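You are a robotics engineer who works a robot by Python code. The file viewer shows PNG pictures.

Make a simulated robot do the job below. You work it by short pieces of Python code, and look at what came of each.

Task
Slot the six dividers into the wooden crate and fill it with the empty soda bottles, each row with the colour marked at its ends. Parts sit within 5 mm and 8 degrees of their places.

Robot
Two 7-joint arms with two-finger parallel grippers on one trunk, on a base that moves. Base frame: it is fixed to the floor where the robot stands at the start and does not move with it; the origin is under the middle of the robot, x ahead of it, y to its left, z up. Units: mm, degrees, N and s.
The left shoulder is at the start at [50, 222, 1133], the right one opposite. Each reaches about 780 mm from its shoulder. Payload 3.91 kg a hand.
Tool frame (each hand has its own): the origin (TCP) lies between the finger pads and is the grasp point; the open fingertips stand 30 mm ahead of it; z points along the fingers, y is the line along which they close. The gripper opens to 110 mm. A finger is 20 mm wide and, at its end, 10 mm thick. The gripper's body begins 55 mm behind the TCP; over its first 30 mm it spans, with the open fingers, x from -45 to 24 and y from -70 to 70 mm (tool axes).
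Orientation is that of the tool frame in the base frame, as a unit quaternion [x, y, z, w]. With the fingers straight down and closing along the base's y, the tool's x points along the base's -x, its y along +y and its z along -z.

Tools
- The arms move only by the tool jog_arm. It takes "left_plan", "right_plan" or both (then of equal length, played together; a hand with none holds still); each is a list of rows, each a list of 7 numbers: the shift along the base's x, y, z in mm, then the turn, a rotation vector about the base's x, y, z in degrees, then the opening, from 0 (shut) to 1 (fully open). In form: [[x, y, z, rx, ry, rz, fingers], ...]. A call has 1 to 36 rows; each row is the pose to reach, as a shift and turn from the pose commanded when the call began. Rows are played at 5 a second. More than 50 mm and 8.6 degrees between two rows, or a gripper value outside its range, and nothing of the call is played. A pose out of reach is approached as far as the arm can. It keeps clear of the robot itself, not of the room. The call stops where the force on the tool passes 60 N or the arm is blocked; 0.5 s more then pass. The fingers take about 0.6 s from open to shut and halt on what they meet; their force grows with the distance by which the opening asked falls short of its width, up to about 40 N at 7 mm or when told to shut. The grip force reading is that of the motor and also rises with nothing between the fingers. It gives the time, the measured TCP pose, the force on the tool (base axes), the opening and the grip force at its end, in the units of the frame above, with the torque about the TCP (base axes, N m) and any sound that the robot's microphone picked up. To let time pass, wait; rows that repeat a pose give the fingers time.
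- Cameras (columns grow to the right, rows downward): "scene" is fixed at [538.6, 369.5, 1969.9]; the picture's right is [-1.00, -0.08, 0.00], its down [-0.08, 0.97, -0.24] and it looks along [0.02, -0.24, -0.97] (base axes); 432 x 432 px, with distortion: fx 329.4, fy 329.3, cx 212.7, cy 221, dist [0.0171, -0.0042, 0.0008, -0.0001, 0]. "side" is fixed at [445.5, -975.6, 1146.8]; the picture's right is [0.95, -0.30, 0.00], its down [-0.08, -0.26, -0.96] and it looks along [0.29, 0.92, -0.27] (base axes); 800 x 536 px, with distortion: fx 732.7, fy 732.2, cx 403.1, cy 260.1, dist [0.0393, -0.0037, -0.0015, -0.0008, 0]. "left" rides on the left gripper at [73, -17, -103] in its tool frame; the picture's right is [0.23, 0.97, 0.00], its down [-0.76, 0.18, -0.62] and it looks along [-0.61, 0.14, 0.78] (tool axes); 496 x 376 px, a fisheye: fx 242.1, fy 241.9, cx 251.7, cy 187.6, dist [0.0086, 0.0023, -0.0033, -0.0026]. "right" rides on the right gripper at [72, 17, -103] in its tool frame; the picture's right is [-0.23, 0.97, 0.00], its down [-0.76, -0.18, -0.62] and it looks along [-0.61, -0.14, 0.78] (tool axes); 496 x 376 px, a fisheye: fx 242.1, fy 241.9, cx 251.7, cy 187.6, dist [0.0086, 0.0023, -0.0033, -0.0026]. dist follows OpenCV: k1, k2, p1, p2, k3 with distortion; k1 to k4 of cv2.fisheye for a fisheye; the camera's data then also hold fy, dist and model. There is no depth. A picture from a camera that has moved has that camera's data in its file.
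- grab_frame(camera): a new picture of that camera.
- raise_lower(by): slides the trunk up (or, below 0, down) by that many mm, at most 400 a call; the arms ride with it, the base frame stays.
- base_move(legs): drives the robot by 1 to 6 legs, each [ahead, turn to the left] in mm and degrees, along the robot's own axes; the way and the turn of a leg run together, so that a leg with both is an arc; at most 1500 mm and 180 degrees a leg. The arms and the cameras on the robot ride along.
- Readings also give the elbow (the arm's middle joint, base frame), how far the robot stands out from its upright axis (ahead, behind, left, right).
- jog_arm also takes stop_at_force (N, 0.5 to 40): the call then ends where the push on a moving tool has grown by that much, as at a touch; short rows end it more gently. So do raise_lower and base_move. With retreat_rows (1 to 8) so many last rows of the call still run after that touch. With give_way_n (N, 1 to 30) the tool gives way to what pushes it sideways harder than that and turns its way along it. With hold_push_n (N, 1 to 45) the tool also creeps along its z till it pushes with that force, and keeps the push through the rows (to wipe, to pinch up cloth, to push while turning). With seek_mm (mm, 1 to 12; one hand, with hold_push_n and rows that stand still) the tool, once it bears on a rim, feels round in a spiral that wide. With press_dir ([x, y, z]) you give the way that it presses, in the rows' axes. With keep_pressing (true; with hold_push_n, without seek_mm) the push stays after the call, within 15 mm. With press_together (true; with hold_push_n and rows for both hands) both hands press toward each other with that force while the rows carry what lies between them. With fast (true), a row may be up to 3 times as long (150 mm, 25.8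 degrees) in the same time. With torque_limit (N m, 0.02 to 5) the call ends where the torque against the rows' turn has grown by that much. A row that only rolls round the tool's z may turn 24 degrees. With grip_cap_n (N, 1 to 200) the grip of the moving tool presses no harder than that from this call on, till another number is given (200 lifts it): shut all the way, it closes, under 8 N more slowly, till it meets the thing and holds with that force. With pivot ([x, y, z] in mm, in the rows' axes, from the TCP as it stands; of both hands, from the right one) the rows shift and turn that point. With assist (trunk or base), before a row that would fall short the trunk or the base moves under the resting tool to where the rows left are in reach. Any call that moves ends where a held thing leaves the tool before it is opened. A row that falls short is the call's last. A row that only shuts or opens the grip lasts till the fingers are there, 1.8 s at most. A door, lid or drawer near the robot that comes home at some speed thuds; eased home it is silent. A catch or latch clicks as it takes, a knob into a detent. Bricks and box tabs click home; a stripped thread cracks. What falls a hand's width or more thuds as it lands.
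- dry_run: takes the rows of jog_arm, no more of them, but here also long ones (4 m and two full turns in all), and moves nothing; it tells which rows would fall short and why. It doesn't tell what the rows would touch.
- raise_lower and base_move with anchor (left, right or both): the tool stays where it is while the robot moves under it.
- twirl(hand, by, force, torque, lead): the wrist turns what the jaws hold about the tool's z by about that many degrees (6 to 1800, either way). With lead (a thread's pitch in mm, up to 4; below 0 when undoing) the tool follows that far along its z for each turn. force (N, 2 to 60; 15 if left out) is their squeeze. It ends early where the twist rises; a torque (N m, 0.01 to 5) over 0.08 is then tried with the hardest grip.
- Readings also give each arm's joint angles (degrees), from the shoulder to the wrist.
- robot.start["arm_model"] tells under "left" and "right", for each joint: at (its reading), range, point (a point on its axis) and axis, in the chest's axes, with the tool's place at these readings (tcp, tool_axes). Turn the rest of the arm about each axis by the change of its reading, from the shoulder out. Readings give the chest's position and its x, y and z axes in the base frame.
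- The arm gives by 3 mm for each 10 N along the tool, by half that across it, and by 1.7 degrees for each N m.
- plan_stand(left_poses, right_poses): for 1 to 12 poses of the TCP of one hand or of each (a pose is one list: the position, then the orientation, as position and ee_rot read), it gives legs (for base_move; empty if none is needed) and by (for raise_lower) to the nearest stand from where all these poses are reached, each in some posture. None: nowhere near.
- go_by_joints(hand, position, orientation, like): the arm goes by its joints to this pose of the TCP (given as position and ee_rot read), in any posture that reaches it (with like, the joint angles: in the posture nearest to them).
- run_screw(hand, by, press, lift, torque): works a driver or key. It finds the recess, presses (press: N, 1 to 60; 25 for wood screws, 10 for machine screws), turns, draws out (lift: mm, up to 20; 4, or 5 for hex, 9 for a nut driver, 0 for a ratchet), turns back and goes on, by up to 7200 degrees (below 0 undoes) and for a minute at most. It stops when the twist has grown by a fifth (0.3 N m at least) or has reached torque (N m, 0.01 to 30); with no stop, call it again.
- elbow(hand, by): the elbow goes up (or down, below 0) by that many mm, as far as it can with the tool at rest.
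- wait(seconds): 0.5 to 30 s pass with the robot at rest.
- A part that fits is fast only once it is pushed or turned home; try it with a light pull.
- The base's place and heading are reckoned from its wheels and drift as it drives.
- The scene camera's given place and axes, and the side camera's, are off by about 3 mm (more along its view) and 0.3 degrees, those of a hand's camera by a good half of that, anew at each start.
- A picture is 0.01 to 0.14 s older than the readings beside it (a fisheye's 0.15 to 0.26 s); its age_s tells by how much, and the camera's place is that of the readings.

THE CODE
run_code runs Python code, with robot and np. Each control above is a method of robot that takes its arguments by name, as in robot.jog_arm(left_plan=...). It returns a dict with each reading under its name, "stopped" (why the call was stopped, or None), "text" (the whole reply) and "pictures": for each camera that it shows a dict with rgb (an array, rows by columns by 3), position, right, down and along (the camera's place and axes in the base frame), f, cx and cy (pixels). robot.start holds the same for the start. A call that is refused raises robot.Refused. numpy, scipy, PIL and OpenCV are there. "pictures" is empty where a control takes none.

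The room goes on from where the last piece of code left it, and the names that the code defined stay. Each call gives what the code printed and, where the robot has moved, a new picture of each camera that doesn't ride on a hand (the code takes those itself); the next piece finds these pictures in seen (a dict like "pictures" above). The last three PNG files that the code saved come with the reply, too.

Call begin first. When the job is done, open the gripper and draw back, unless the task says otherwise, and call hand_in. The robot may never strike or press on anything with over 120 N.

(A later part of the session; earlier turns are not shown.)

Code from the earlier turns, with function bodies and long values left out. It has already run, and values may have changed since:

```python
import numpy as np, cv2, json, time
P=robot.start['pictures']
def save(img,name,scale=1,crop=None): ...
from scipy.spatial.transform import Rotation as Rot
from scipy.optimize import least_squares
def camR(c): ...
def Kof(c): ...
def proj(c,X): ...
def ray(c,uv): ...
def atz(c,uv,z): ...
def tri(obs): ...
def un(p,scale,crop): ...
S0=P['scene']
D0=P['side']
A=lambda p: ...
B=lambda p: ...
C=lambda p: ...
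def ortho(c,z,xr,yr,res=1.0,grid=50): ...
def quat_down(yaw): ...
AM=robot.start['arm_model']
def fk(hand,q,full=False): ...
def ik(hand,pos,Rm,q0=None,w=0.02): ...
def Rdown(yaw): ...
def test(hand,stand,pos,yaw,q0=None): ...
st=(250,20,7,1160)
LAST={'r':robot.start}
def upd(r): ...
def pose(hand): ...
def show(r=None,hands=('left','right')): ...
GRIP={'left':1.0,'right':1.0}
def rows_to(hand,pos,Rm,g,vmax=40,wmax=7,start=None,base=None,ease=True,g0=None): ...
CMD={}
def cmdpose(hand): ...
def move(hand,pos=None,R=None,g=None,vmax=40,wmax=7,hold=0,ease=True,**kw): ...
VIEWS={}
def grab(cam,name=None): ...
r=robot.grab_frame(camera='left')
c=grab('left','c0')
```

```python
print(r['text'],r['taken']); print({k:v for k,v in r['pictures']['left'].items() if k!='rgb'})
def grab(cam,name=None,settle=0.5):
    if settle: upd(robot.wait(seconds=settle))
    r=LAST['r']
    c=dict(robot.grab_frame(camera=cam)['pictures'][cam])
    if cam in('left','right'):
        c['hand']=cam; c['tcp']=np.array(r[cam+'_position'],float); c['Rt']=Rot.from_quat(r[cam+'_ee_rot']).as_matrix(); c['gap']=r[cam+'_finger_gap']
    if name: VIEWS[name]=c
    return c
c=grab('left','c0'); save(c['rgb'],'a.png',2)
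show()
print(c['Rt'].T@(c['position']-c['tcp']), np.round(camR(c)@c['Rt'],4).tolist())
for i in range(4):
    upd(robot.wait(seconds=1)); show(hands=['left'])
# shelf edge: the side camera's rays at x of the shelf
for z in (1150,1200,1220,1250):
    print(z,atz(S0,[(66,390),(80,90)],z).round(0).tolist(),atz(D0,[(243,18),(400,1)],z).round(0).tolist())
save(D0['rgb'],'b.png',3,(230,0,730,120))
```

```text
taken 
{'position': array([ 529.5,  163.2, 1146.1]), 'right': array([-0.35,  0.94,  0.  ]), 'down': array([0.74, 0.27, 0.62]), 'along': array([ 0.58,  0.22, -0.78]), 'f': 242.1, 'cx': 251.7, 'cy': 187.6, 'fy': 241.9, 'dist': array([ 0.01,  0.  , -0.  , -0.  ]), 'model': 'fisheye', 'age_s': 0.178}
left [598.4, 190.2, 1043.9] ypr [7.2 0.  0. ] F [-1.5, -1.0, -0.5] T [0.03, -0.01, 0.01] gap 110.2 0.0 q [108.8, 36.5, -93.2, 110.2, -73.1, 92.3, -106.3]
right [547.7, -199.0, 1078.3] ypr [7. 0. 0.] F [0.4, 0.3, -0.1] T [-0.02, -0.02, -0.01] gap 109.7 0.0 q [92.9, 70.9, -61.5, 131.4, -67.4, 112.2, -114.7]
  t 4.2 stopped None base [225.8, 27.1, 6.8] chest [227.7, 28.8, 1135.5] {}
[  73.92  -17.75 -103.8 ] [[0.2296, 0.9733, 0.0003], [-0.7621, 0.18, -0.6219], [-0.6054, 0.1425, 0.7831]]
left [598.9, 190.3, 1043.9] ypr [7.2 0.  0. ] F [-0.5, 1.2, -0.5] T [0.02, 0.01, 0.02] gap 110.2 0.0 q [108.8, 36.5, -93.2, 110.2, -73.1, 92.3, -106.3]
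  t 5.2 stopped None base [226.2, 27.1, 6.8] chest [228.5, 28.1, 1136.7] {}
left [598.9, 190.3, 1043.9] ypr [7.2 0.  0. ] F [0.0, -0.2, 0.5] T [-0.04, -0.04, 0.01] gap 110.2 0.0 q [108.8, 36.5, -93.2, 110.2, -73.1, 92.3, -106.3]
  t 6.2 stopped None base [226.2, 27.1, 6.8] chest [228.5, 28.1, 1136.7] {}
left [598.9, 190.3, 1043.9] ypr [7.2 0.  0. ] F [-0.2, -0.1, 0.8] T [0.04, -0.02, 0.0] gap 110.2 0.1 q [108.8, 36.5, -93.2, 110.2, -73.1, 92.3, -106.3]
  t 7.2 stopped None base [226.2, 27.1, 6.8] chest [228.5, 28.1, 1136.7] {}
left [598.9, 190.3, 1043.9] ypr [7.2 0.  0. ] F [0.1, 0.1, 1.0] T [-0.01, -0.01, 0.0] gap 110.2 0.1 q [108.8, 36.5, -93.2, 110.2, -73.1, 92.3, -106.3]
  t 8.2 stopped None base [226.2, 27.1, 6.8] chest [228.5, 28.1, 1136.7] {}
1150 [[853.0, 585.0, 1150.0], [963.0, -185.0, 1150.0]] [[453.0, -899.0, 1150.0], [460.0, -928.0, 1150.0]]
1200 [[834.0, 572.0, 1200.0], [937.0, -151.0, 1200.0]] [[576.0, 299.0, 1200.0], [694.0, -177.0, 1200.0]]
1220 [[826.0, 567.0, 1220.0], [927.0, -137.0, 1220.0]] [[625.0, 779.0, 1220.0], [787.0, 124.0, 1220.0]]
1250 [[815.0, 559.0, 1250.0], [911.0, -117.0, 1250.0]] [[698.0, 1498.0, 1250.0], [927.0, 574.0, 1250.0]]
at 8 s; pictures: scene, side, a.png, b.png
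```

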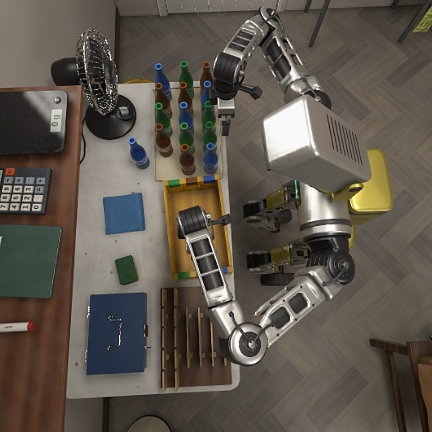

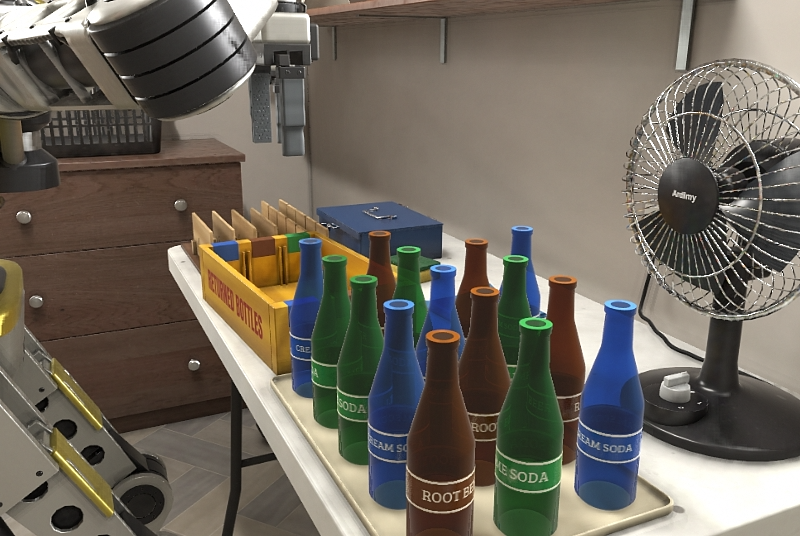

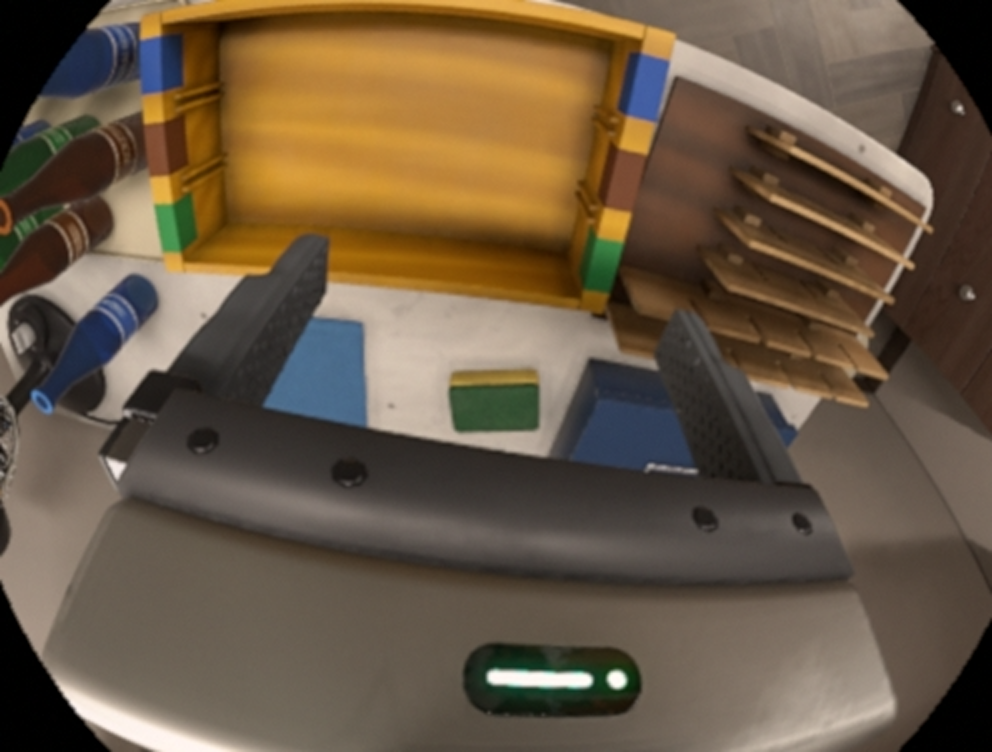

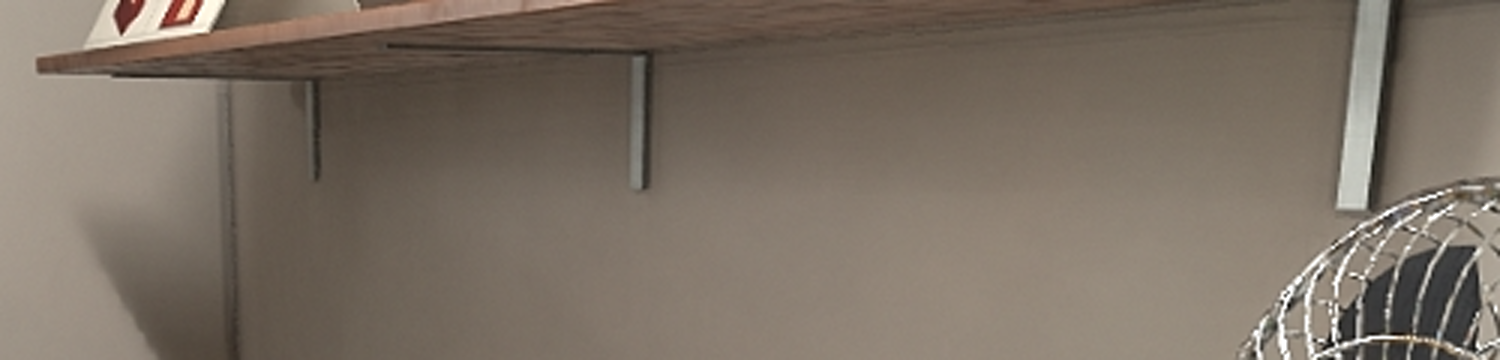

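```python
def camoff(c): return c['Rt'].T@(c['position']-c['tcp'])
move('left',(610,110,980),11.5); c=grab('left','c1',1.0); print(camoff(c)); show(hands=['left']); save(c['rgb'],'a.png',2)
move('left',(630,30,960),101.5); c=grab('left','c2',1.0); print(camoff(c)); show(hands=['left']); save(c['rgb'],'b.png',2)
move('left',(595,250,920),101.5); c=grab('left','c3',1.0); print(camoff(c)); show(hands=['left']); save(c['rgb'],'c.png',2)
```

```text
[  73.77  -17.21 -102.22]
left [609.7, 110.3, 981.2] ypr [11.5  0.3 -0.2] F [-0.3, -0.1, 0.9] T [0.02, -0.02, -0.01] gap 110.2 0.1 q [101.7, 21.8, -96.7, 104.7, -79.8, 85.0, -93.8]
  t 10.4 stopped None base [226.2, 27.1, 6.8] chest [228.5, 28.1, 1136.7] {}
[  71.89  -17.61 -101.57]
left [629.3, 28.4, 961.1] ypr [101.7  -0.    0.2] F [0.3, 1.0, -0.1] T [-0.01, -0.01, 0.0] gap 110.2 0.1 q [103.2, 4.8, -102.7, 89.8, -76.4, 78.7, -3.3]
  t 14.6 stopped None base [226.2, 27.1, 6.8] chest [228.5, 29.0, 1139.7] {}
[  72.49  -15.86 -103.07]
left [596.4, 249.3, 920.7] ypr [101.8  -0.    0.2] F [0.3, 0.4, 0.4] T [-0.02, 0.02, -0.01] gap 110.2 0.0 q [104.1, 45.7, -112.0, 115.3, -85.8, 75.3, -18.3]
  t 17.3 stopped None base [226.2, 27.1, 6.8] chest [228.8, 29.4, 1137.0] {}
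at 17 s; pictures: scene, side, a.png, b.png, c.png
```

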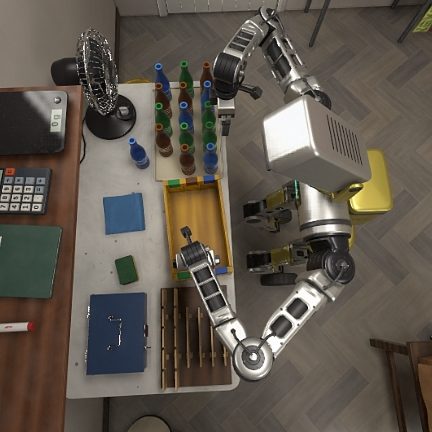

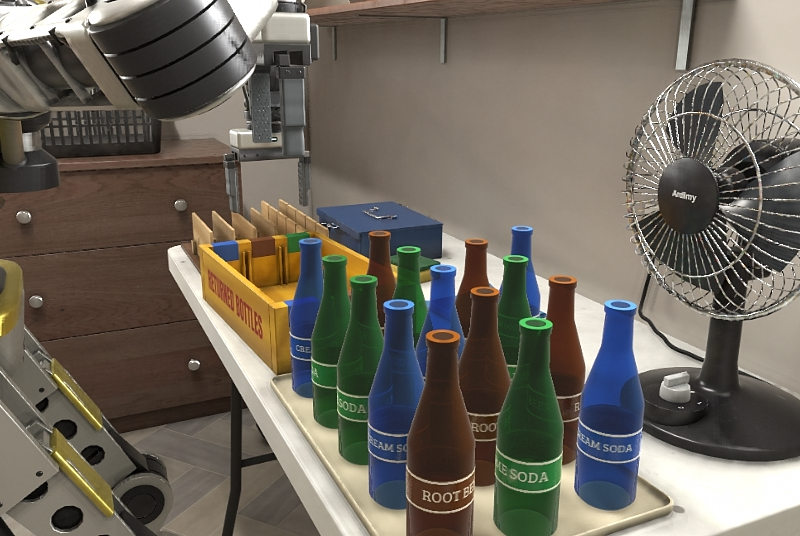

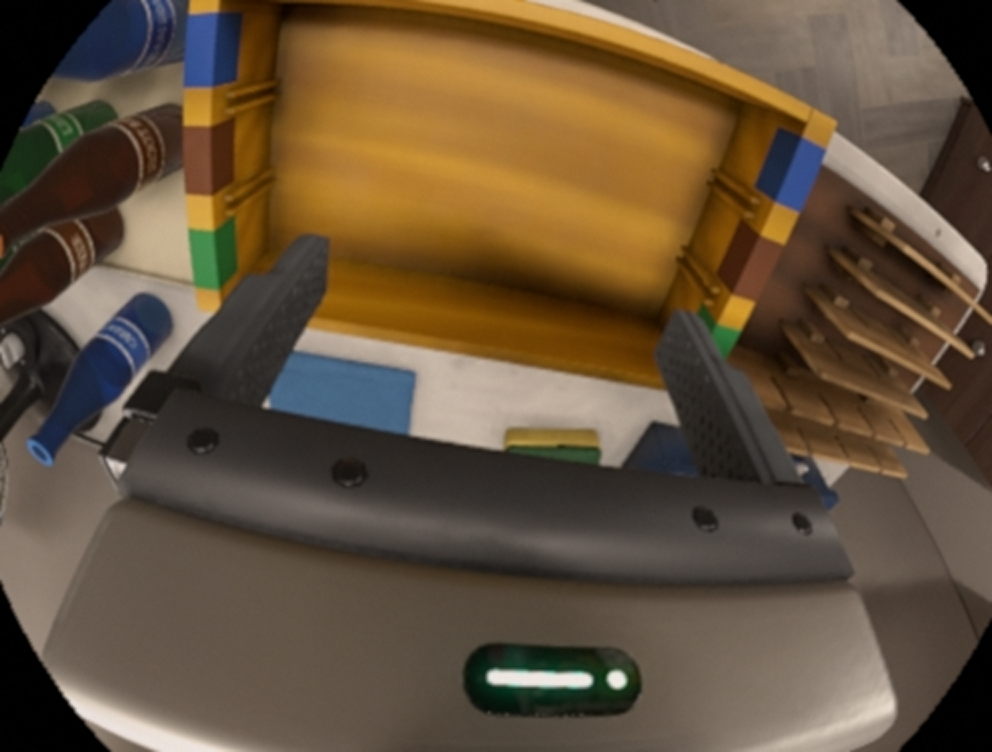

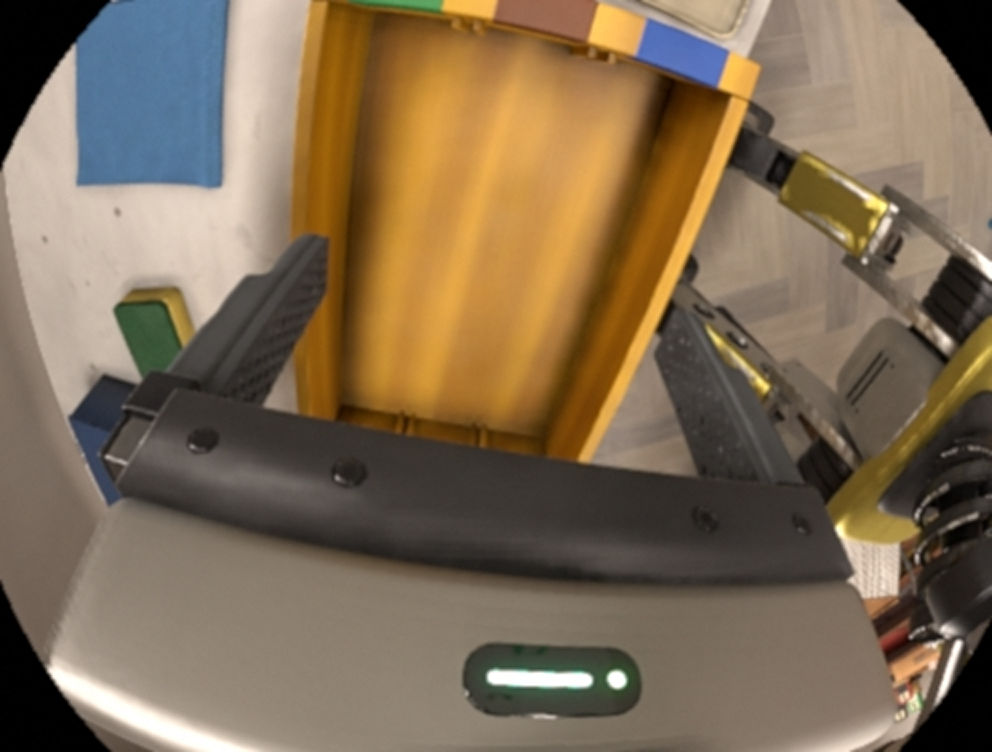

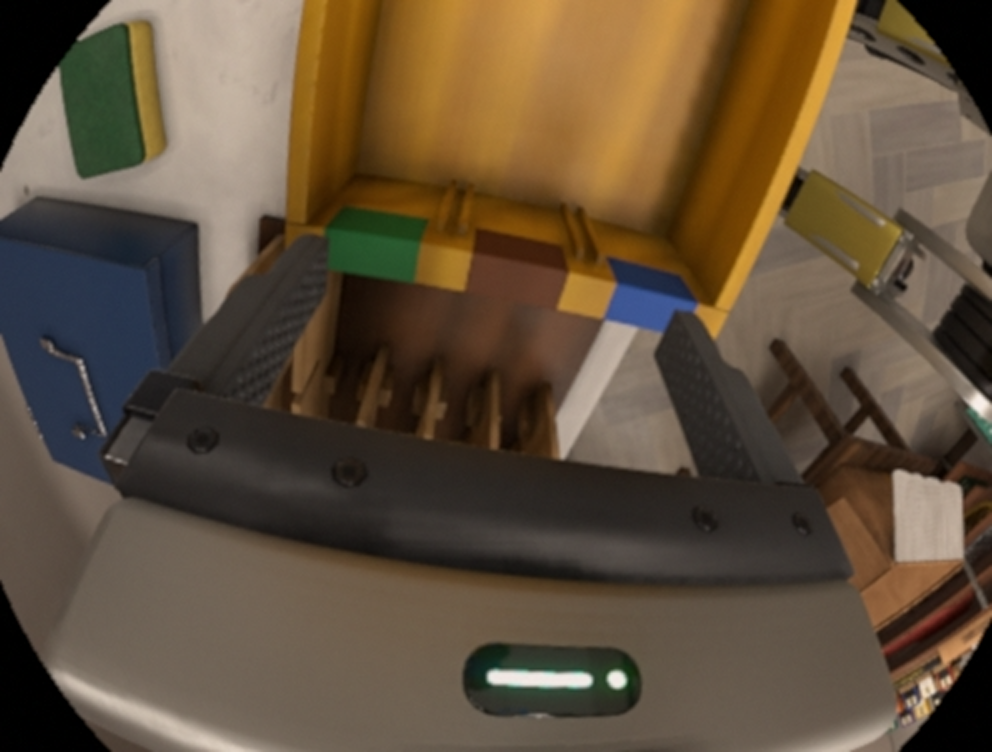

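```python
move('left',(590,290,890),101.5); c=grab('left','c4',1.0); save(c['rgb'],'a.png',5,(130,20,380,150))
move('left',(625,235,885),56); c=grab('left','c5',1.0)
move('left',(630,200,885),11.5); c=grab('left','c6',1.0); save(c['rgb'],'b.png',2)
move('left',(655,40,890),11.5); c=grab('left','c7',1.0); save(c['rgb'],'c.png',2)
show(hands=['left'])
```

```text
left [656.0, 41.9, 892.4] ypr [11.5  0.1  0. ] F [-1.3, 0.3, -0.1] T [0.01, 0.0, 0.01] gap 110.2 0.1 q [94.0, 4.7, -105.9, 84.1, -84.1, 74.9, -97.5]
  t 27.8 stopped None base [226.2, 27.1, 6.8] chest [229.1, 29.9, 1140.1] {}
at 28 s; pictures: scene, side, a.png, b.png, c.png
```

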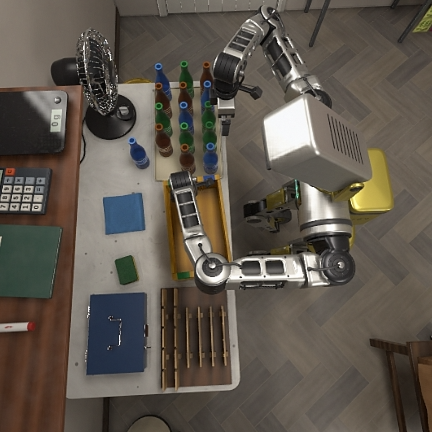

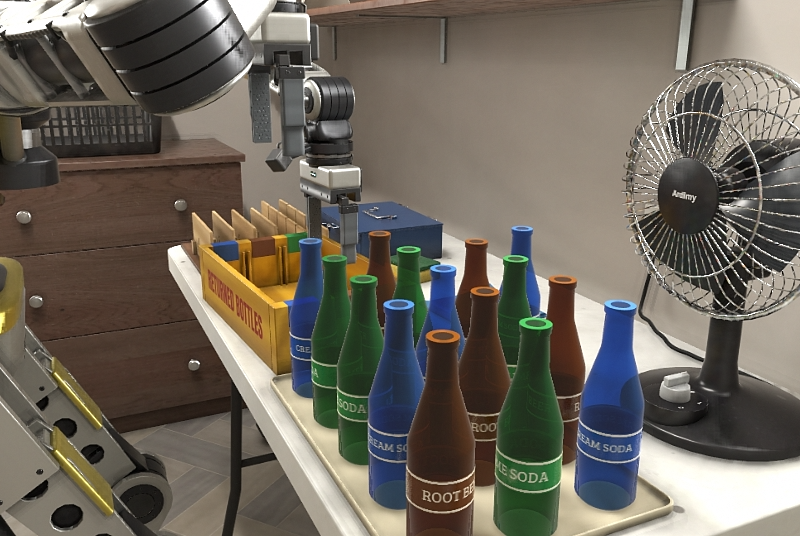

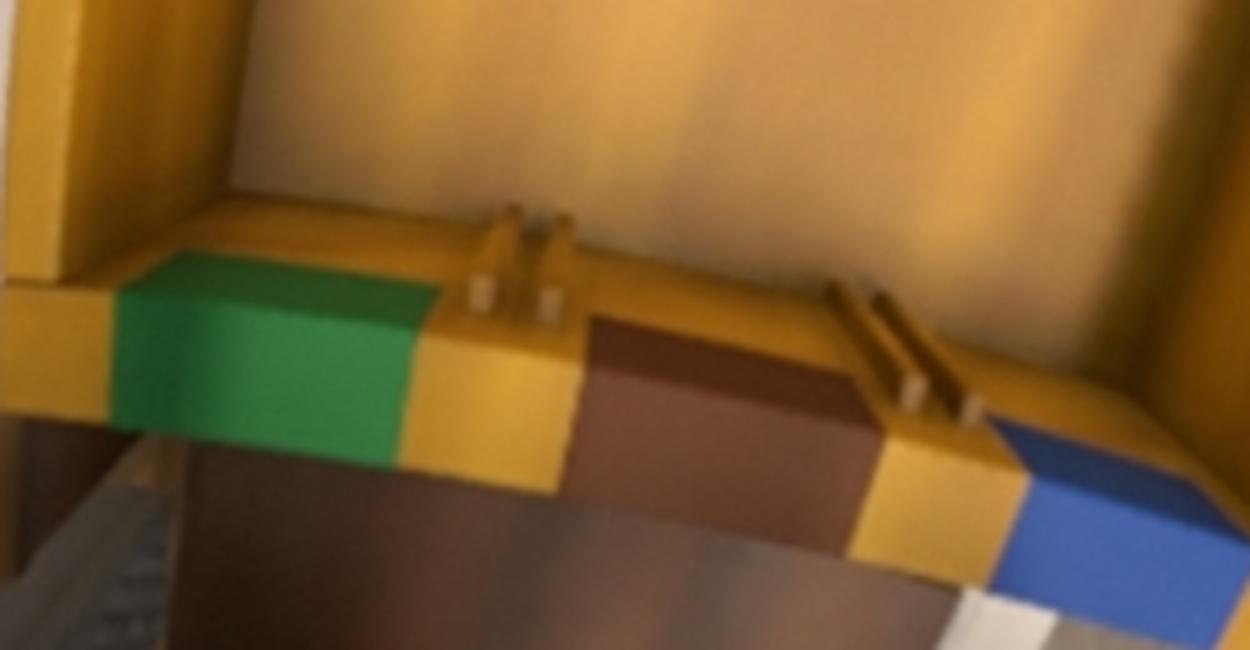

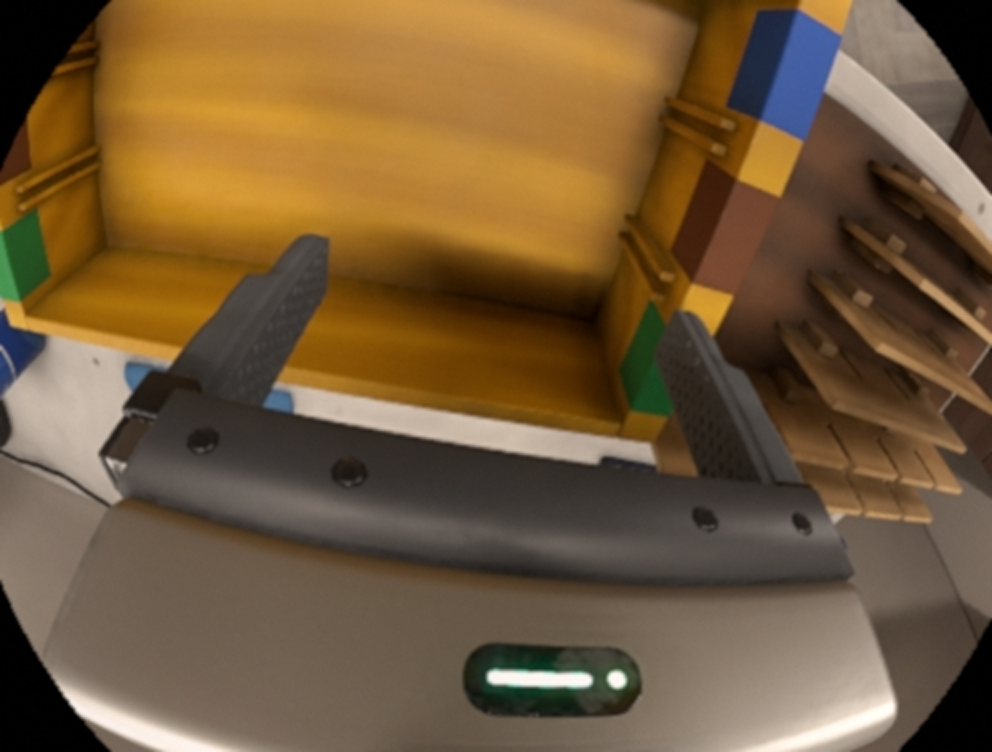

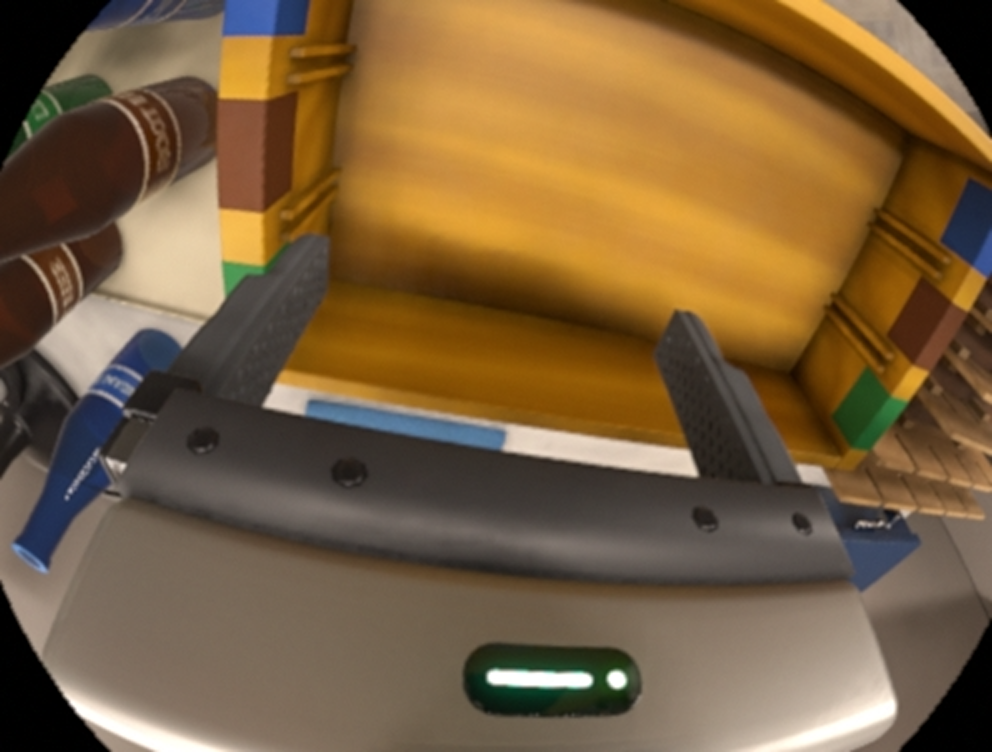

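```python
move('left',(620,250,950),11.5)
move('left',(570,480,950),7.3); c=grab('left','r0',1.0); save(c['rgb'],'a.png',2)
move('left',(480,470,900),20); c=grab('left','r1',1.0); save(c['rgb'],'b.png',2)
move('left',(680,500,900),25); c=grab('left','r2',1.0); save(c['rgb'],'c.png',2)
show(hands=['left'])
```

```text
left [681.7, 500.0, 899.7] ypr [25.2  0.2 -0.2] F [-0.2, 0.2, 0.7] T [-0.01, -0.03, -0.02] gap 110.2 0.1 q [98.7, 55.7, -114.4, 71.6, -79.4, 75.4, -148.5]
  t 37.8 stopped None base [226.2, 27.1, 6.8] chest [228.7, 29.6, 1140.5] {}
at 38 s; pictures: scene, side, a.png, b.png, c.png
```

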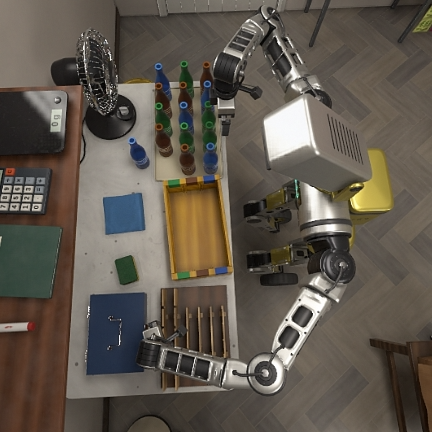

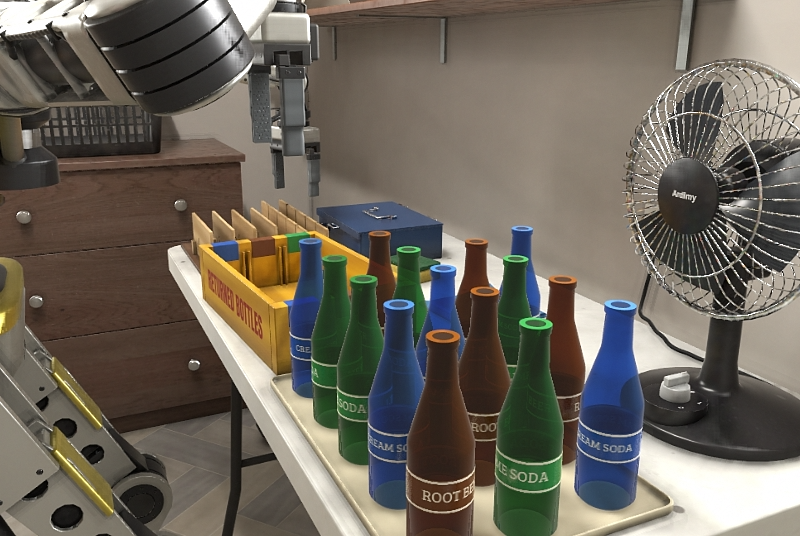

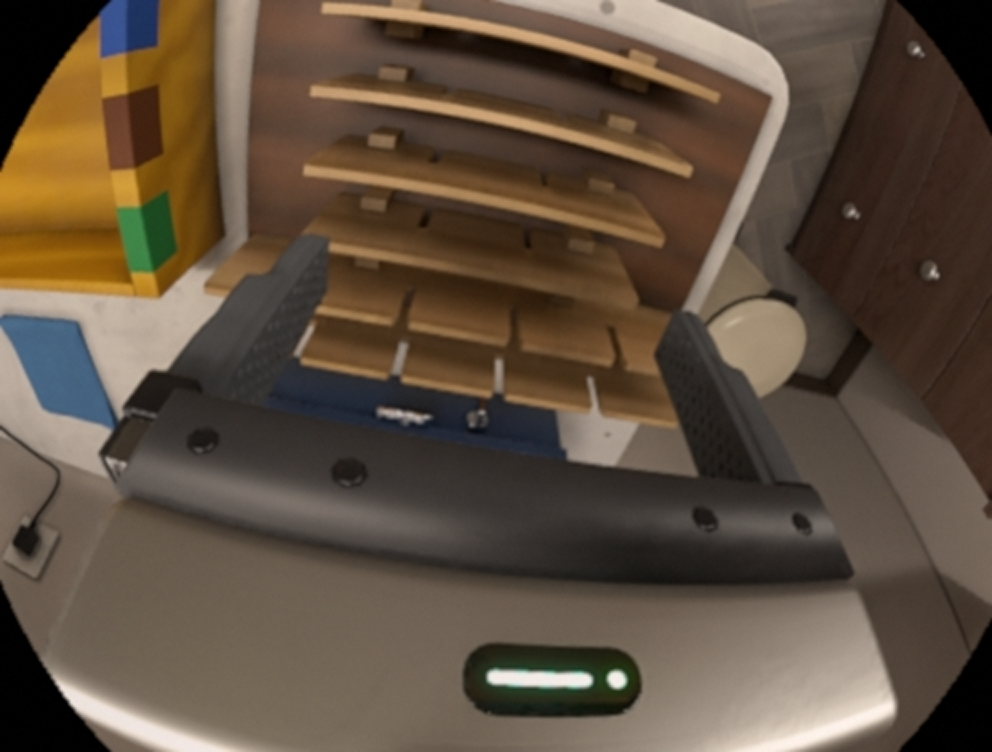

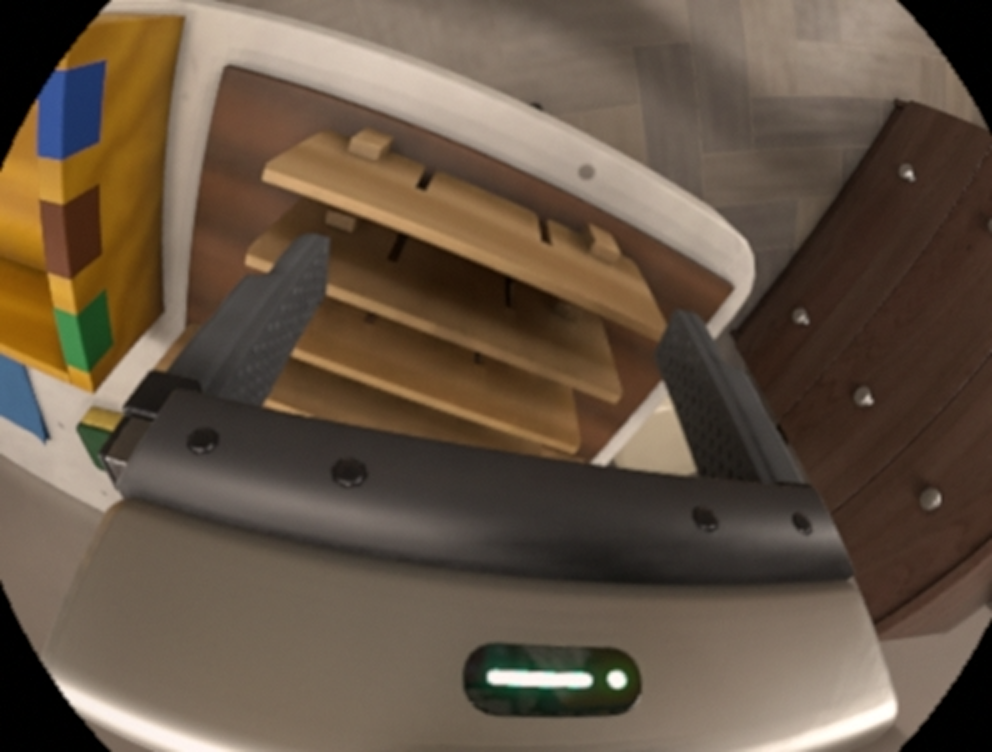

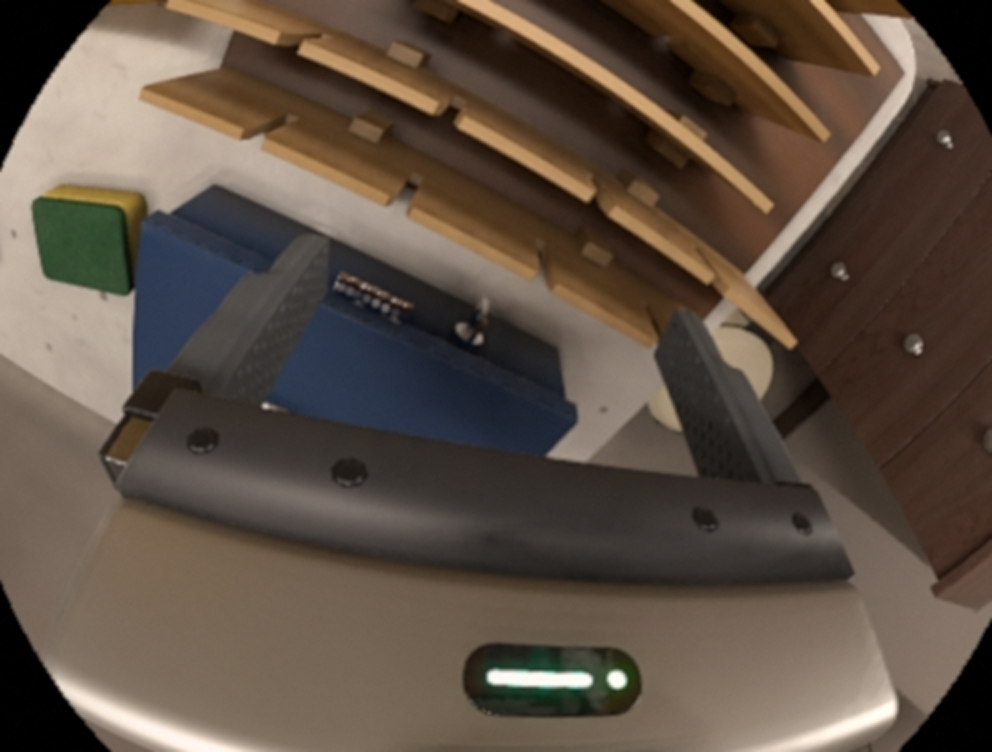

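```python
V=VIEWS
c4=lambda p:un(p,5,(130,20)); h=lambda p:un(p,2,(0,0))
pts={'L blue in-far':[(V['c4'],c4((1031,475))),(V['c6'],h((755,119))),(V['c3'],h((613,280)))],
'L blue out-far':[(V['c4'],c4((992,590))),(V['c6'],h((804,141))),(V['c3'],h((603,318)))],
'L brown in-near':[(V['c4'],c4((886,432))),(V['c6'],h((735,177))),(V['c3'],h((568,270)))],
'L brown in-far':[(V['c4'],c4((584,357))),(V['c6'],h((691,280))),(V['c3'],h((472,252)))],
'L green in-near':[(V['c4'],c4((422,331))),(V['c3'],h((422,243))),(V['c7'],h((862,428)))],
'L rib1':[(V['c4'],c4((971,409))),(V['c6'],h((729,125)))],
'L rib2':[(V['c4'],c4((912,393))),(V['c6'],h((718,149)))],
'L rib3':[(V['c4'],c4((550,305))),(V['c6'],h((667,273)))],
'L rib4':[(V['c4'],c4((482,294))),(V['c6'],h((659,289)))],
'R blue out-far':[(V['c7'],h((223,36))),(V['c1'],h((184,87))),(V['c2'],h((648,19)))],
'R brown out-near':[(V['c7'],h((219,100))),(V['c1'],h((184,127)))],
'R brown out-far':[(V['c7'],h((219,208))),(V['c1'],h((186,194)))],
'R brown in-far':[(V['c7'],h((263,211))),(V['c1'],h((212,194))),(V['c2'],h((495,18)))],
}
a=np.radians(11.7); U=np.array([np.cos(a),np.sin(a),0]); W=np.array([-np.sin(a),np.cos(a),0]); C0=np.array([618,105,0])
for k,o in pts.items():
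    X,e=tri(o); print(k,X,np.round([(X-C0)@U,(X-C0)@W],1),e)
```

```text
L blue in-far [537.85 251.53 828.04] [-48.8 159.7] [array([-1.2, -0.7]), array([-0.3,  0.2]), array([1.2, 0.7])]
L blue out-far [533.71 269.86 832.13] [-49.1 178.5] [array([-0.5,  0.2]), array([-1.4,  0. ]), array([0.7, 0.9])]
L brown in-near [560.06 256.46 828.2 ] [-26.  160.1] [array([-0.2,  0.3]), array([-1.1, -0. ]), array([0.3, 0.6])]
L brown in-far [603.06 265.69 828.34] [ 18.  160.4] [array([0.4, 1.3]), array([-0.9,  0.2]), array([ 0. , -0.2])]
L green in-near [632.44 261.97 844.29] [ 46.  150.8] [array([-8.7, -9.2]), array([-8.1, -4.7]), array([11.1, -7.2])]
L rib1 [544.49 249.79 815.17] [-42.6 156.7] [array([0.3, 1.1]), array([-1.1,  0.1])]
L rib2 [554.44 251.81 814.67] [-32.5 156.6] [array([0.2, 0.5]), array([-0.5,  0.1])]
L rib3 [609.63 264.27 811.83] [ 24.1 157.7] [array([0.3, 0.8]), array([-0.7,  0.1])]
L rib4 [619.46 268.15 806.67] [ 34.5 159.5] [array([0.4, 1. ]), array([-0.9,  0.2])]
R blue out-far [610.64 -82.17 834.06] [ -45.2 -181.8] [array([-0.6,  0.3]), array([0.5, 0.1]), array([ 0.4, -0. ])]
R brown out-near [630.73 -72.19 842.51] [ -23.5 -176.1] [array([-0.1, -0.1]), array([0. , 0.1])]
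R brown out-far [670.14 -64.13 842.12] [  16.8 -176.2] [array([-0.1,  0.2]), array([ 0.1, -0.1])]
R brown in-far [670.06 -50.16 833.  ] [  19.5 -162.5] [array([-0.7, -0.3]), array([0.5, 0.4]), array([0.3, 0.1])]
at 38 s; pictures: none, as the robot has not moved
```

```python
from scipy.ndimage import map_coordinates, gaussian_filter
def mkmask(hand='left',fingers=True):
    m=np.zeros((376,496),np.uint8); cv2.circle(m,(252,188),258,1,-1); m[:2]=0; m[:,:2]=0; m[:,-2:]=0
    if hand=='left':
        body=np.array([(0,752),(35,640),(100,520),(92,450),(135,365),(200,365),(205,385),(500,440),(820,475),(870,570),(992,752)])/2
        f1=np.array([(160,380),(235,265),(300,225),(340,228),(338,300),(272,420)])/2
        f2=np.array([(645,350),(670,303),(700,303),(755,365),(815,490),(690,490)])/2
    else:
        body=np.array([(0,752),(105,690),(150,560),(185,465),(500,425),(790,370),(860,365),(885,420),(890,490),(965,640),(992,752)])/2
        f1=np.array([(200,480),(250,365),(305,300),(340,300),(365,360),(320,475)])/2
        f2=np.array([(660,228),(700,225),(770,265),(840,385),(720,410),(665,300)])/2
    for p in [body]+([f1,f2] if fingers else []): cv2.fillPoly(m,[p.round().astype(np.int32)],0)
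    return m
MASK={'left':mkmask('left'),'right':mkmask('right')}
MASKB={'left':mkmask('left',False),'right':mkmask('right',False)}
HE={'left':np.zeros(6),'right':np.zeros(6)}   # camera-frame correction: t (mm), r (deg)
def corr(c,he=None,dv=None):
    d=dict(c); R=camR(c); p=np.array(c['position'],float)
    if he is None and 'hand' in c: he=HE[c['hand']]
    if he is not None:
        p=p+he[:3]@R; R=Rot.from_rotvec(np.radians(he[3:6])).as_matrix()@R
    if dv is not None:
        p=p+dv[:3]; R=R@Rot.from_rotvec(np.radians(dv[3:6])).as_matrix().T
    d['position']=p; d['right'],d['down'],d['along']=R; d.pop('hand',None); d['h']=c.get('hand',c.get('h'))
    return d
def edge_search(c,X,X2,rad=3.0,mask=None,minc=12,pol=0):
    uv=proj(c,X); t=proj(c,X2)-uv; t/=np.linalg.norm(t,axis=1)[:,None]+1e-12; n=np.c_[-t[:,1],t[:,0]]
    s=np.arange(-rad-2,rad+2.01,0.25); img=c['rgb'].astype(np.float32); H,Wd=img.shape[:2]
    prof=np.zeros((len(uv),len(s),3))
    for o in(-1,0,1):
        q=uv[:,None,:]+n[:,None,:]*s[None,:,None]+t[:,None,:]*o*0.8
        for ch in range(3): prof[...,ch]+=map_coordinates(img[...,ch],[q[...,1],q[...,0]],order=1,mode='nearest')/3
    g=np.linalg.norm(prof[:,6:]-prof[:,:-6],axis=2); sg=s[3:-3]
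    if pol: g=g*((prof[:,6:]-prof[:,:-6]).sum(2)*pol>0)
    off=np.zeros(len(uv)); ok=np.zeros(len(uv),bool)
    for i in range(len(uv)):
        x,y=uv[i]
        if not(3<x<Wd-4 and 3<y<H-4): continue
        if mask is not None and not mask[int(round(y)),int(round(x))]: continue
        gi=g[i]*(np.abs(sg)<=rad); j=gi.argmax()
        if gi[j]<minc or abs(sg[j])>=rad: continue
        lo=max(0,j-5);hi=min(len(sg),j+6); w=np.maximum(g[i,lo:hi]-0.6*g[i,j],0)
        off[i]=(w*sg[lo:hi]).sum()/w.sum(); ok[i]=True
    return uv+n*off[:,None],n,ok
CP0=dict(x=616,y=97,a=11.0,z=832,Li=160,tw=18,p=66,w=22,d=28,Wo=104,Wi=96)
def cframe(P):
    a=np.radians(P['a']); return np.array([P['x'],P['y'],0]),np.array([[np.cos(a),np.sin(a),0],[-np.sin(a),np.cos(a),0],[0,0,1]])
def c2w(P,q):
    o,M=cframe(P); return o+np.array(q,float)@M
def w2c(P,X):
    o,M=cframe(P); return (np.array(X,float)-o)@M.T
def crate_edges(P):
    E=[];z=P['z']
    for e in(-1,1):
        vi=e*P['Li'];vo=e*(P['Li']+P['tw'])
        for k in(-1,0,1):
            u0=k*P['p']-P['w'];u1=k*P['p']+P['w']
            for u in(u0,u1):
                E.append(((u,vi,z),(u,vo,z),3,('top',e))); E.append(((u,vi,z),(u,vi,z-P['d']),3,('in',e)))
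            E.append(((u0,vi,z-P['d']),(u1,vi,z-P['d']),5,('in',e)))
            E.append(((u0,vi,z),(u1,vi,z),5,('in',e)))
            E.append(((u0,vo,z),(u1,vo,z),5,('top',e)))
    for e in(-1,1):
        E.append(((e*P['Wo'],-P['Li'],z),(e*P['Wo'],P['Li'],z),14,('lo',e)))
        E.append(((e*P['Wi'],-P['Li'],z),(e*P['Wi'],P['Li'],z),14,('li',e)))
    return E
def samples(E):
    X=[];D=[];T=[]
    for a,b,n,tag in E:
        a=np.array(a,float);b=np.array(b,float)
        for s in (np.arange(n)+1)/(n+1): X.append(a+(b-a)*s);D.append((b-a)/np.linalg.norm(b-a));T.append(tag)
    return np.array(X),np.array(D),T
def crate_vis(P,c,T):
    q=w2c(P,c['position']); out=[]
    for t,e in T:
        if t=='in': out.append(e*q[1]<P['Li']-25)
        elif t in('lo','li'): out.append(e*q[0]<P['Wi']-15)
        else: out.append(True)
    return np.array(out)
def fit_crate(P,names,free,fithe=None,rads=(7,5,3,2,2),sig=(0.7,0.15),verbose=True,masks=None):
    P=dict(P); he=HE[fithe].copy() if fithe else None; dv={n:np.zeros(6) for n in names}
    for rad in rads:
        obs={}
        X,D,T=samples(crate_edges(P))
        for n in names:
            c=corr(V[n],he if V[n].get('hand')==fithe else None,dv[n])
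            m=V[n].get('mask',MASK.get(V[n].get('hand')))
            uv,nn,ok=edge_search(c,c2w(P,X),c2w(P,X+D*0.5),rad,m); ok&=crate_vis(P,c,T); obs[n]=(uv[ok],nn[ok],ok)
        def unpack(x):
            Q=dict(P); Q.update(zip(free,x[:len(free)])); i=len(free); h=None
            if fithe: h=x[i:i+6]; i+=6
            return Q,h,{n:x[i+6*k:i+6*k+6] for k,n in enumerate(names)}
        def f(x,parts=False):
            Q,h,d=unpack(x); Xw=c2w(Q,samples(crate_edges(Q))[0]); r=[];pr=[]
            for n in names:
                uv,nn,ok=obs[n]; c=corr(V[n],h if V[n].get('hand')==fithe else None,d[n])
                e=((proj(c,Xw[ok])-uv)*nn).sum(1)/0.4
                r.append(np.sign(e)*np.sqrt(np.log1p(e**2))); pr.append(d[n]/np.repeat(sig,3))
            if fithe: pr.append(h/np.repeat([2.0,0.2],3))
            return r if parts else np.concatenate(r+pr)
        x0=np.r_[[P[k] for k in free],he if fithe else [],np.concatenate([dv[n] for n in names])]
        s=least_squares(f,x0,max_nfev=12); P,he,dv=unpack(s.x)
    if verbose:
        for n,r in zip(names,f(s.x,True)): print(n,len(r),'med px %.2f'%(np.median(np.abs(r))*0.4),dv[n])
        print({k:round(float(v),2) for k,v in P.items()},he)
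    return P,he,dv
def draw(c,segs,scale=2,col=(0,255,255),im=None,crop=None):
    if im is None:
        im=c['rgb'] if crop is None else c['rgb'][crop[1]:crop[3],crop[0]:crop[2]]
        im=cv2.resize(im,None,fx=scale,fy=scale,interpolation=cv2.INTER_CUBIC)
    for a,b in segs:
        p=proj(c,np.linspace(a,b,20))
        if crop is not None: p=p-np.array(crop[:2])
        p=((p+0.5)*scale-0.5)*16
        cv2.polylines(im,[p.round().astype(np.int32)],False,col,1,cv2.LINE_AA,4)
    return im
def crate_segs(P): return [(c2w(P,a),c2w(P,b)) for a,b,n,t in crate_edges(P)]
t0=time.time()
CP0.update(x=614.5,y=103,a=11.8,Li=161,z=831)
names=['c0','c1','c2','c3','c4','c5','c6','c7']
CP,he,dv=fit_crate(CP0,names,list(CP0),'left'); print(time.time()-t0)
for n,fn in zip(['c1','c4','c7'],'abc'): save(draw(corr(V[n],he,dv[n]),crate_segs(CP)),fn+'.png')
```

```text
c0 188 med px 0.11 [ 0.44 -0.   -0.57  0.11 -0.04 -0.17]
c1 170 med px 0.13 [-0.26  0.06  0.17  0.07  0.1  -0.02]
c2 48 med px 0.09 [ 0.22  0.02  0.67  0.   -0.03  0.03]
c3 88 med px 0.11 [ 0.06  0.14  0.01  0.04 -0.05  0.08]
c4 90 med px 0.10 [-0.32 -0.45 -0.55 -0.04 -0.09  0.03]
c5 94 med px 0.09 [ 0.11  0.47  0.99  0.04 -0.07  0.09]
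c6 101 med px 0.09 [ 0.13  0.16 -0.89  0.11 -0.07  0.01]
c7 132 med px 0.14 [-0.39 -0.42  0.16 -0.05 -0.01 -0.03]
{'x': 615.64, 'y': 103.62, 'a': 12.23, 'z': 835.55, 'Li': 159.63, 'tw': 19.87, 'p': 64.81, 'w': 21.1, 'd': 28.61, 'Wo': 104.08, 'Wi': 94.8} [ 0.78  0.66  0.51  0.2  -0.02  0.04]
20.918376684188843
at 38 s; pictures: a.png, b.png, c.png
```

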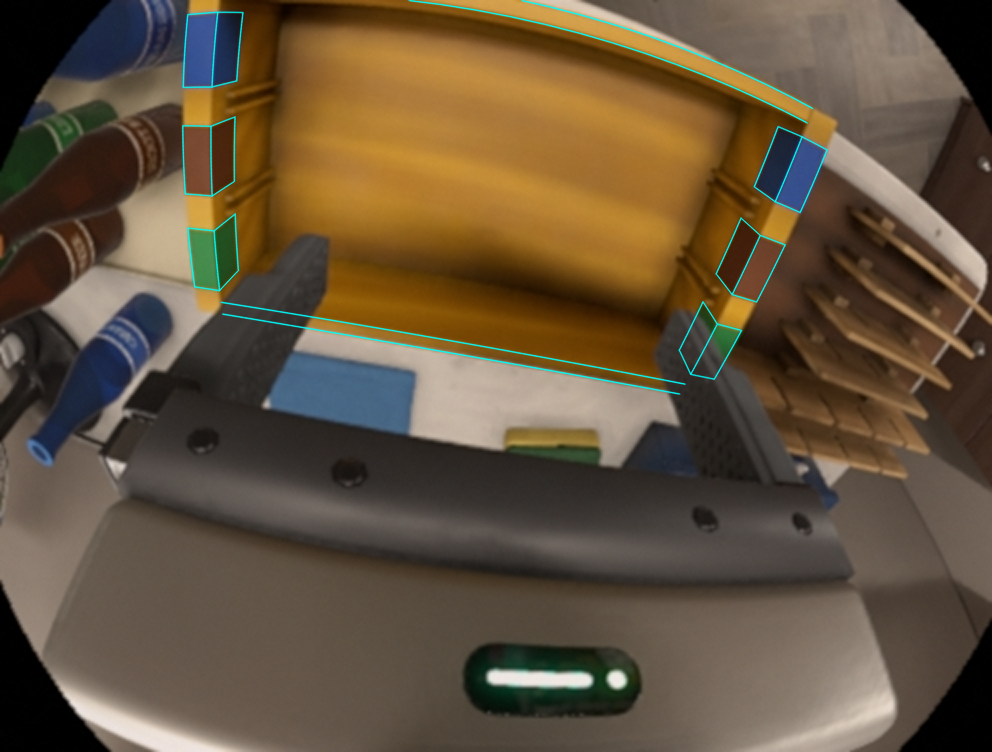

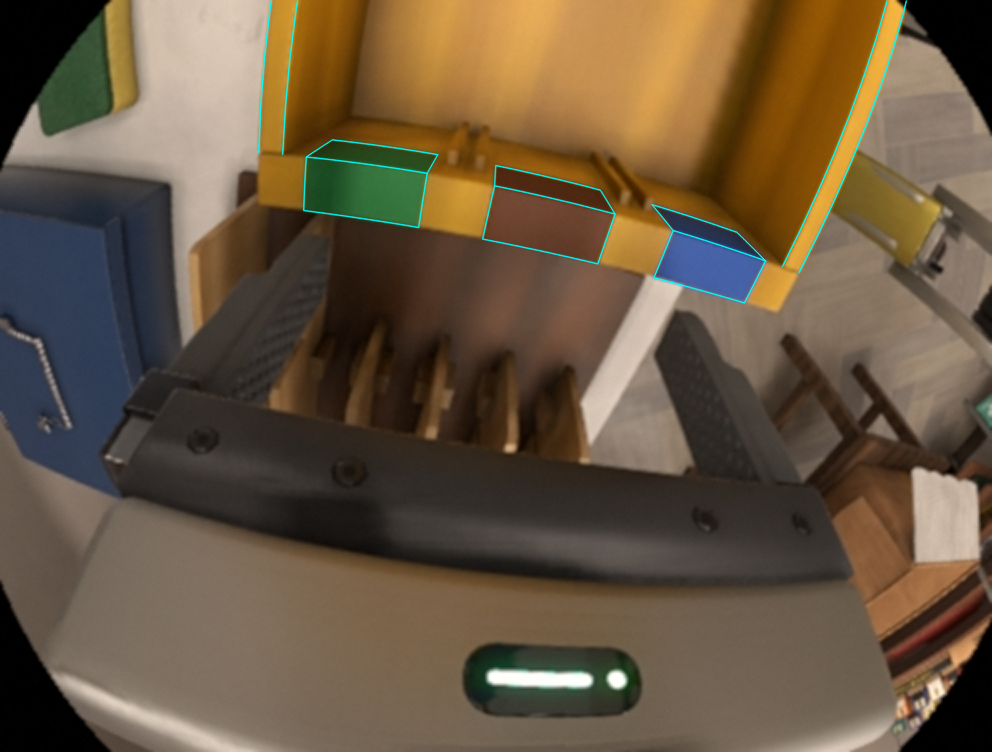

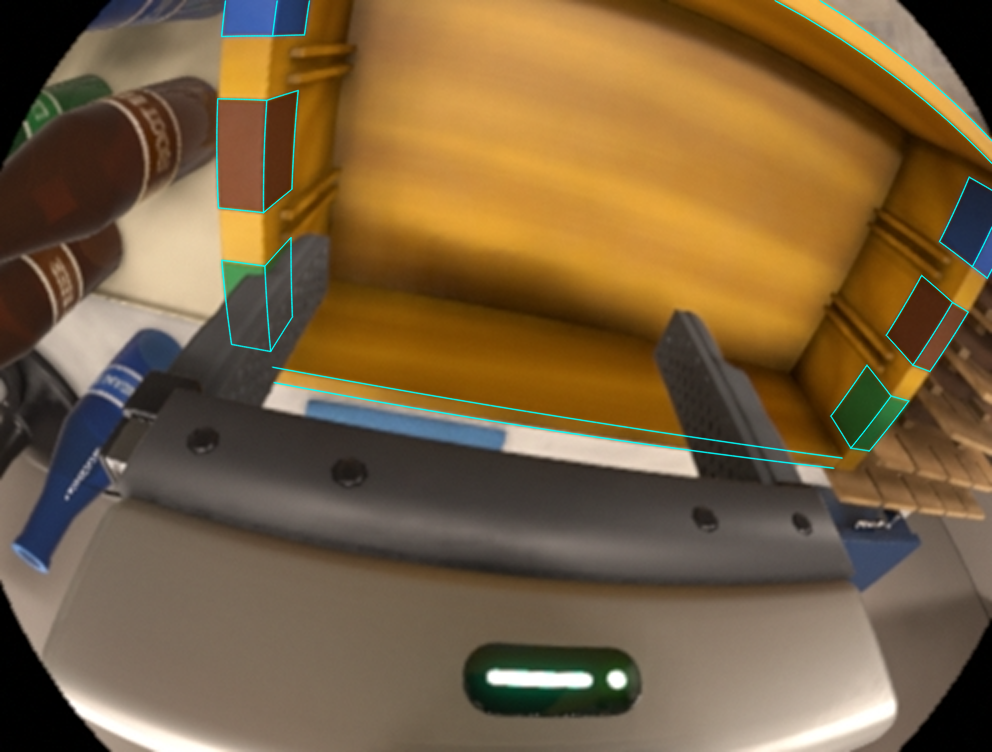

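```python
HE['left']=he.copy()
move('left',(650,480,930),97.3); c=grab('left','r3',1.0); save(c['rgb'],'a.png',2)
move('left',(560,470,910),97.3); c=grab('left','r4',1.0); save(c['rgb'],'b.png',2)
move('left',(570,600,910),97.3); c=grab('left','r5',1.0); save(c['rgb'],'c.png',2)
move('left',(670,400,910),97.3); c=grab('left','r6',1.0)
show(hands=['left'])
for k,o in {'S1 R':[(V['r0'],h((323,8))),(V['r1'],h((264,176)))],'S1 L':[(V['r0'],h((717,97))),(V['r2'],h((876,70)))],
 'S2 R':[(V['r0'],h((312,92))),(V['r1'],h((248,260)))],'S2 L':[(V['r0'],h((689,171))),(V['r1'],h((620,400))),(V['r2'],h((826,136)))],
 'S3 L':[(V['r0'],h((661,241))),(V['r1'],h((578,447))),(V['r2'],h((770,208)))],
 'L1 R':[(V['r0'],h((206,290))),(V['c4'],h((196,251)))],'L2 R':[(V['r2'],h((143,95))),(V['c0'],h((620,348)))]}.items():
    print(k,*tri([(corr(c),p) for c,p in o]))
```

```text
left [669.0, 399.4, 911.7] ypr [97.5 -0.2 -0.1] F [-0.8, 0.4, -0.2] T [-0.03, 0.01, -0.01] gap 110.2 0.0 q [102.9, 53.2, -115.6, 89.4, -82.0, 75.1, -56.2]
  t 49.2 stopped None base [226.2, 27.1, 6.8] chest [228.6, 30.0, 1138.0] {}
S1 R [503.17 374.69 829.45] [array([-0., -0.]), array([0., 0.])]
S1 L [473.69 595.71 755.96] [array([4.4, 4.3]), array([-3.2, -6. ])]
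S2 R [543.79 379.45 826.63] [array([0.2, 0. ]), array([-0.2, -0. ])]
S2 L [533.88 588.13 786.61] [array([ 0.6, 11.6]), array([ 0.6, -5.3]), array([ 2.7, -7.5])]
S3 L [582.54 596.1  783.27] [array([ 0.4, 11. ]), array([ 1. , -4.2]), array([ 2.1, -8.4])]
L1 R [691.38 328.38 826.13] [array([-1.5, 12.2]), array([18.1, -2.3])]
L2 R [709.8  335.29 824.49] [array([ 0.9, -1.3]), array([-0.3,  0.7])]
at 49 s; pictures: scene, side, a.png, b.png, c.png
```

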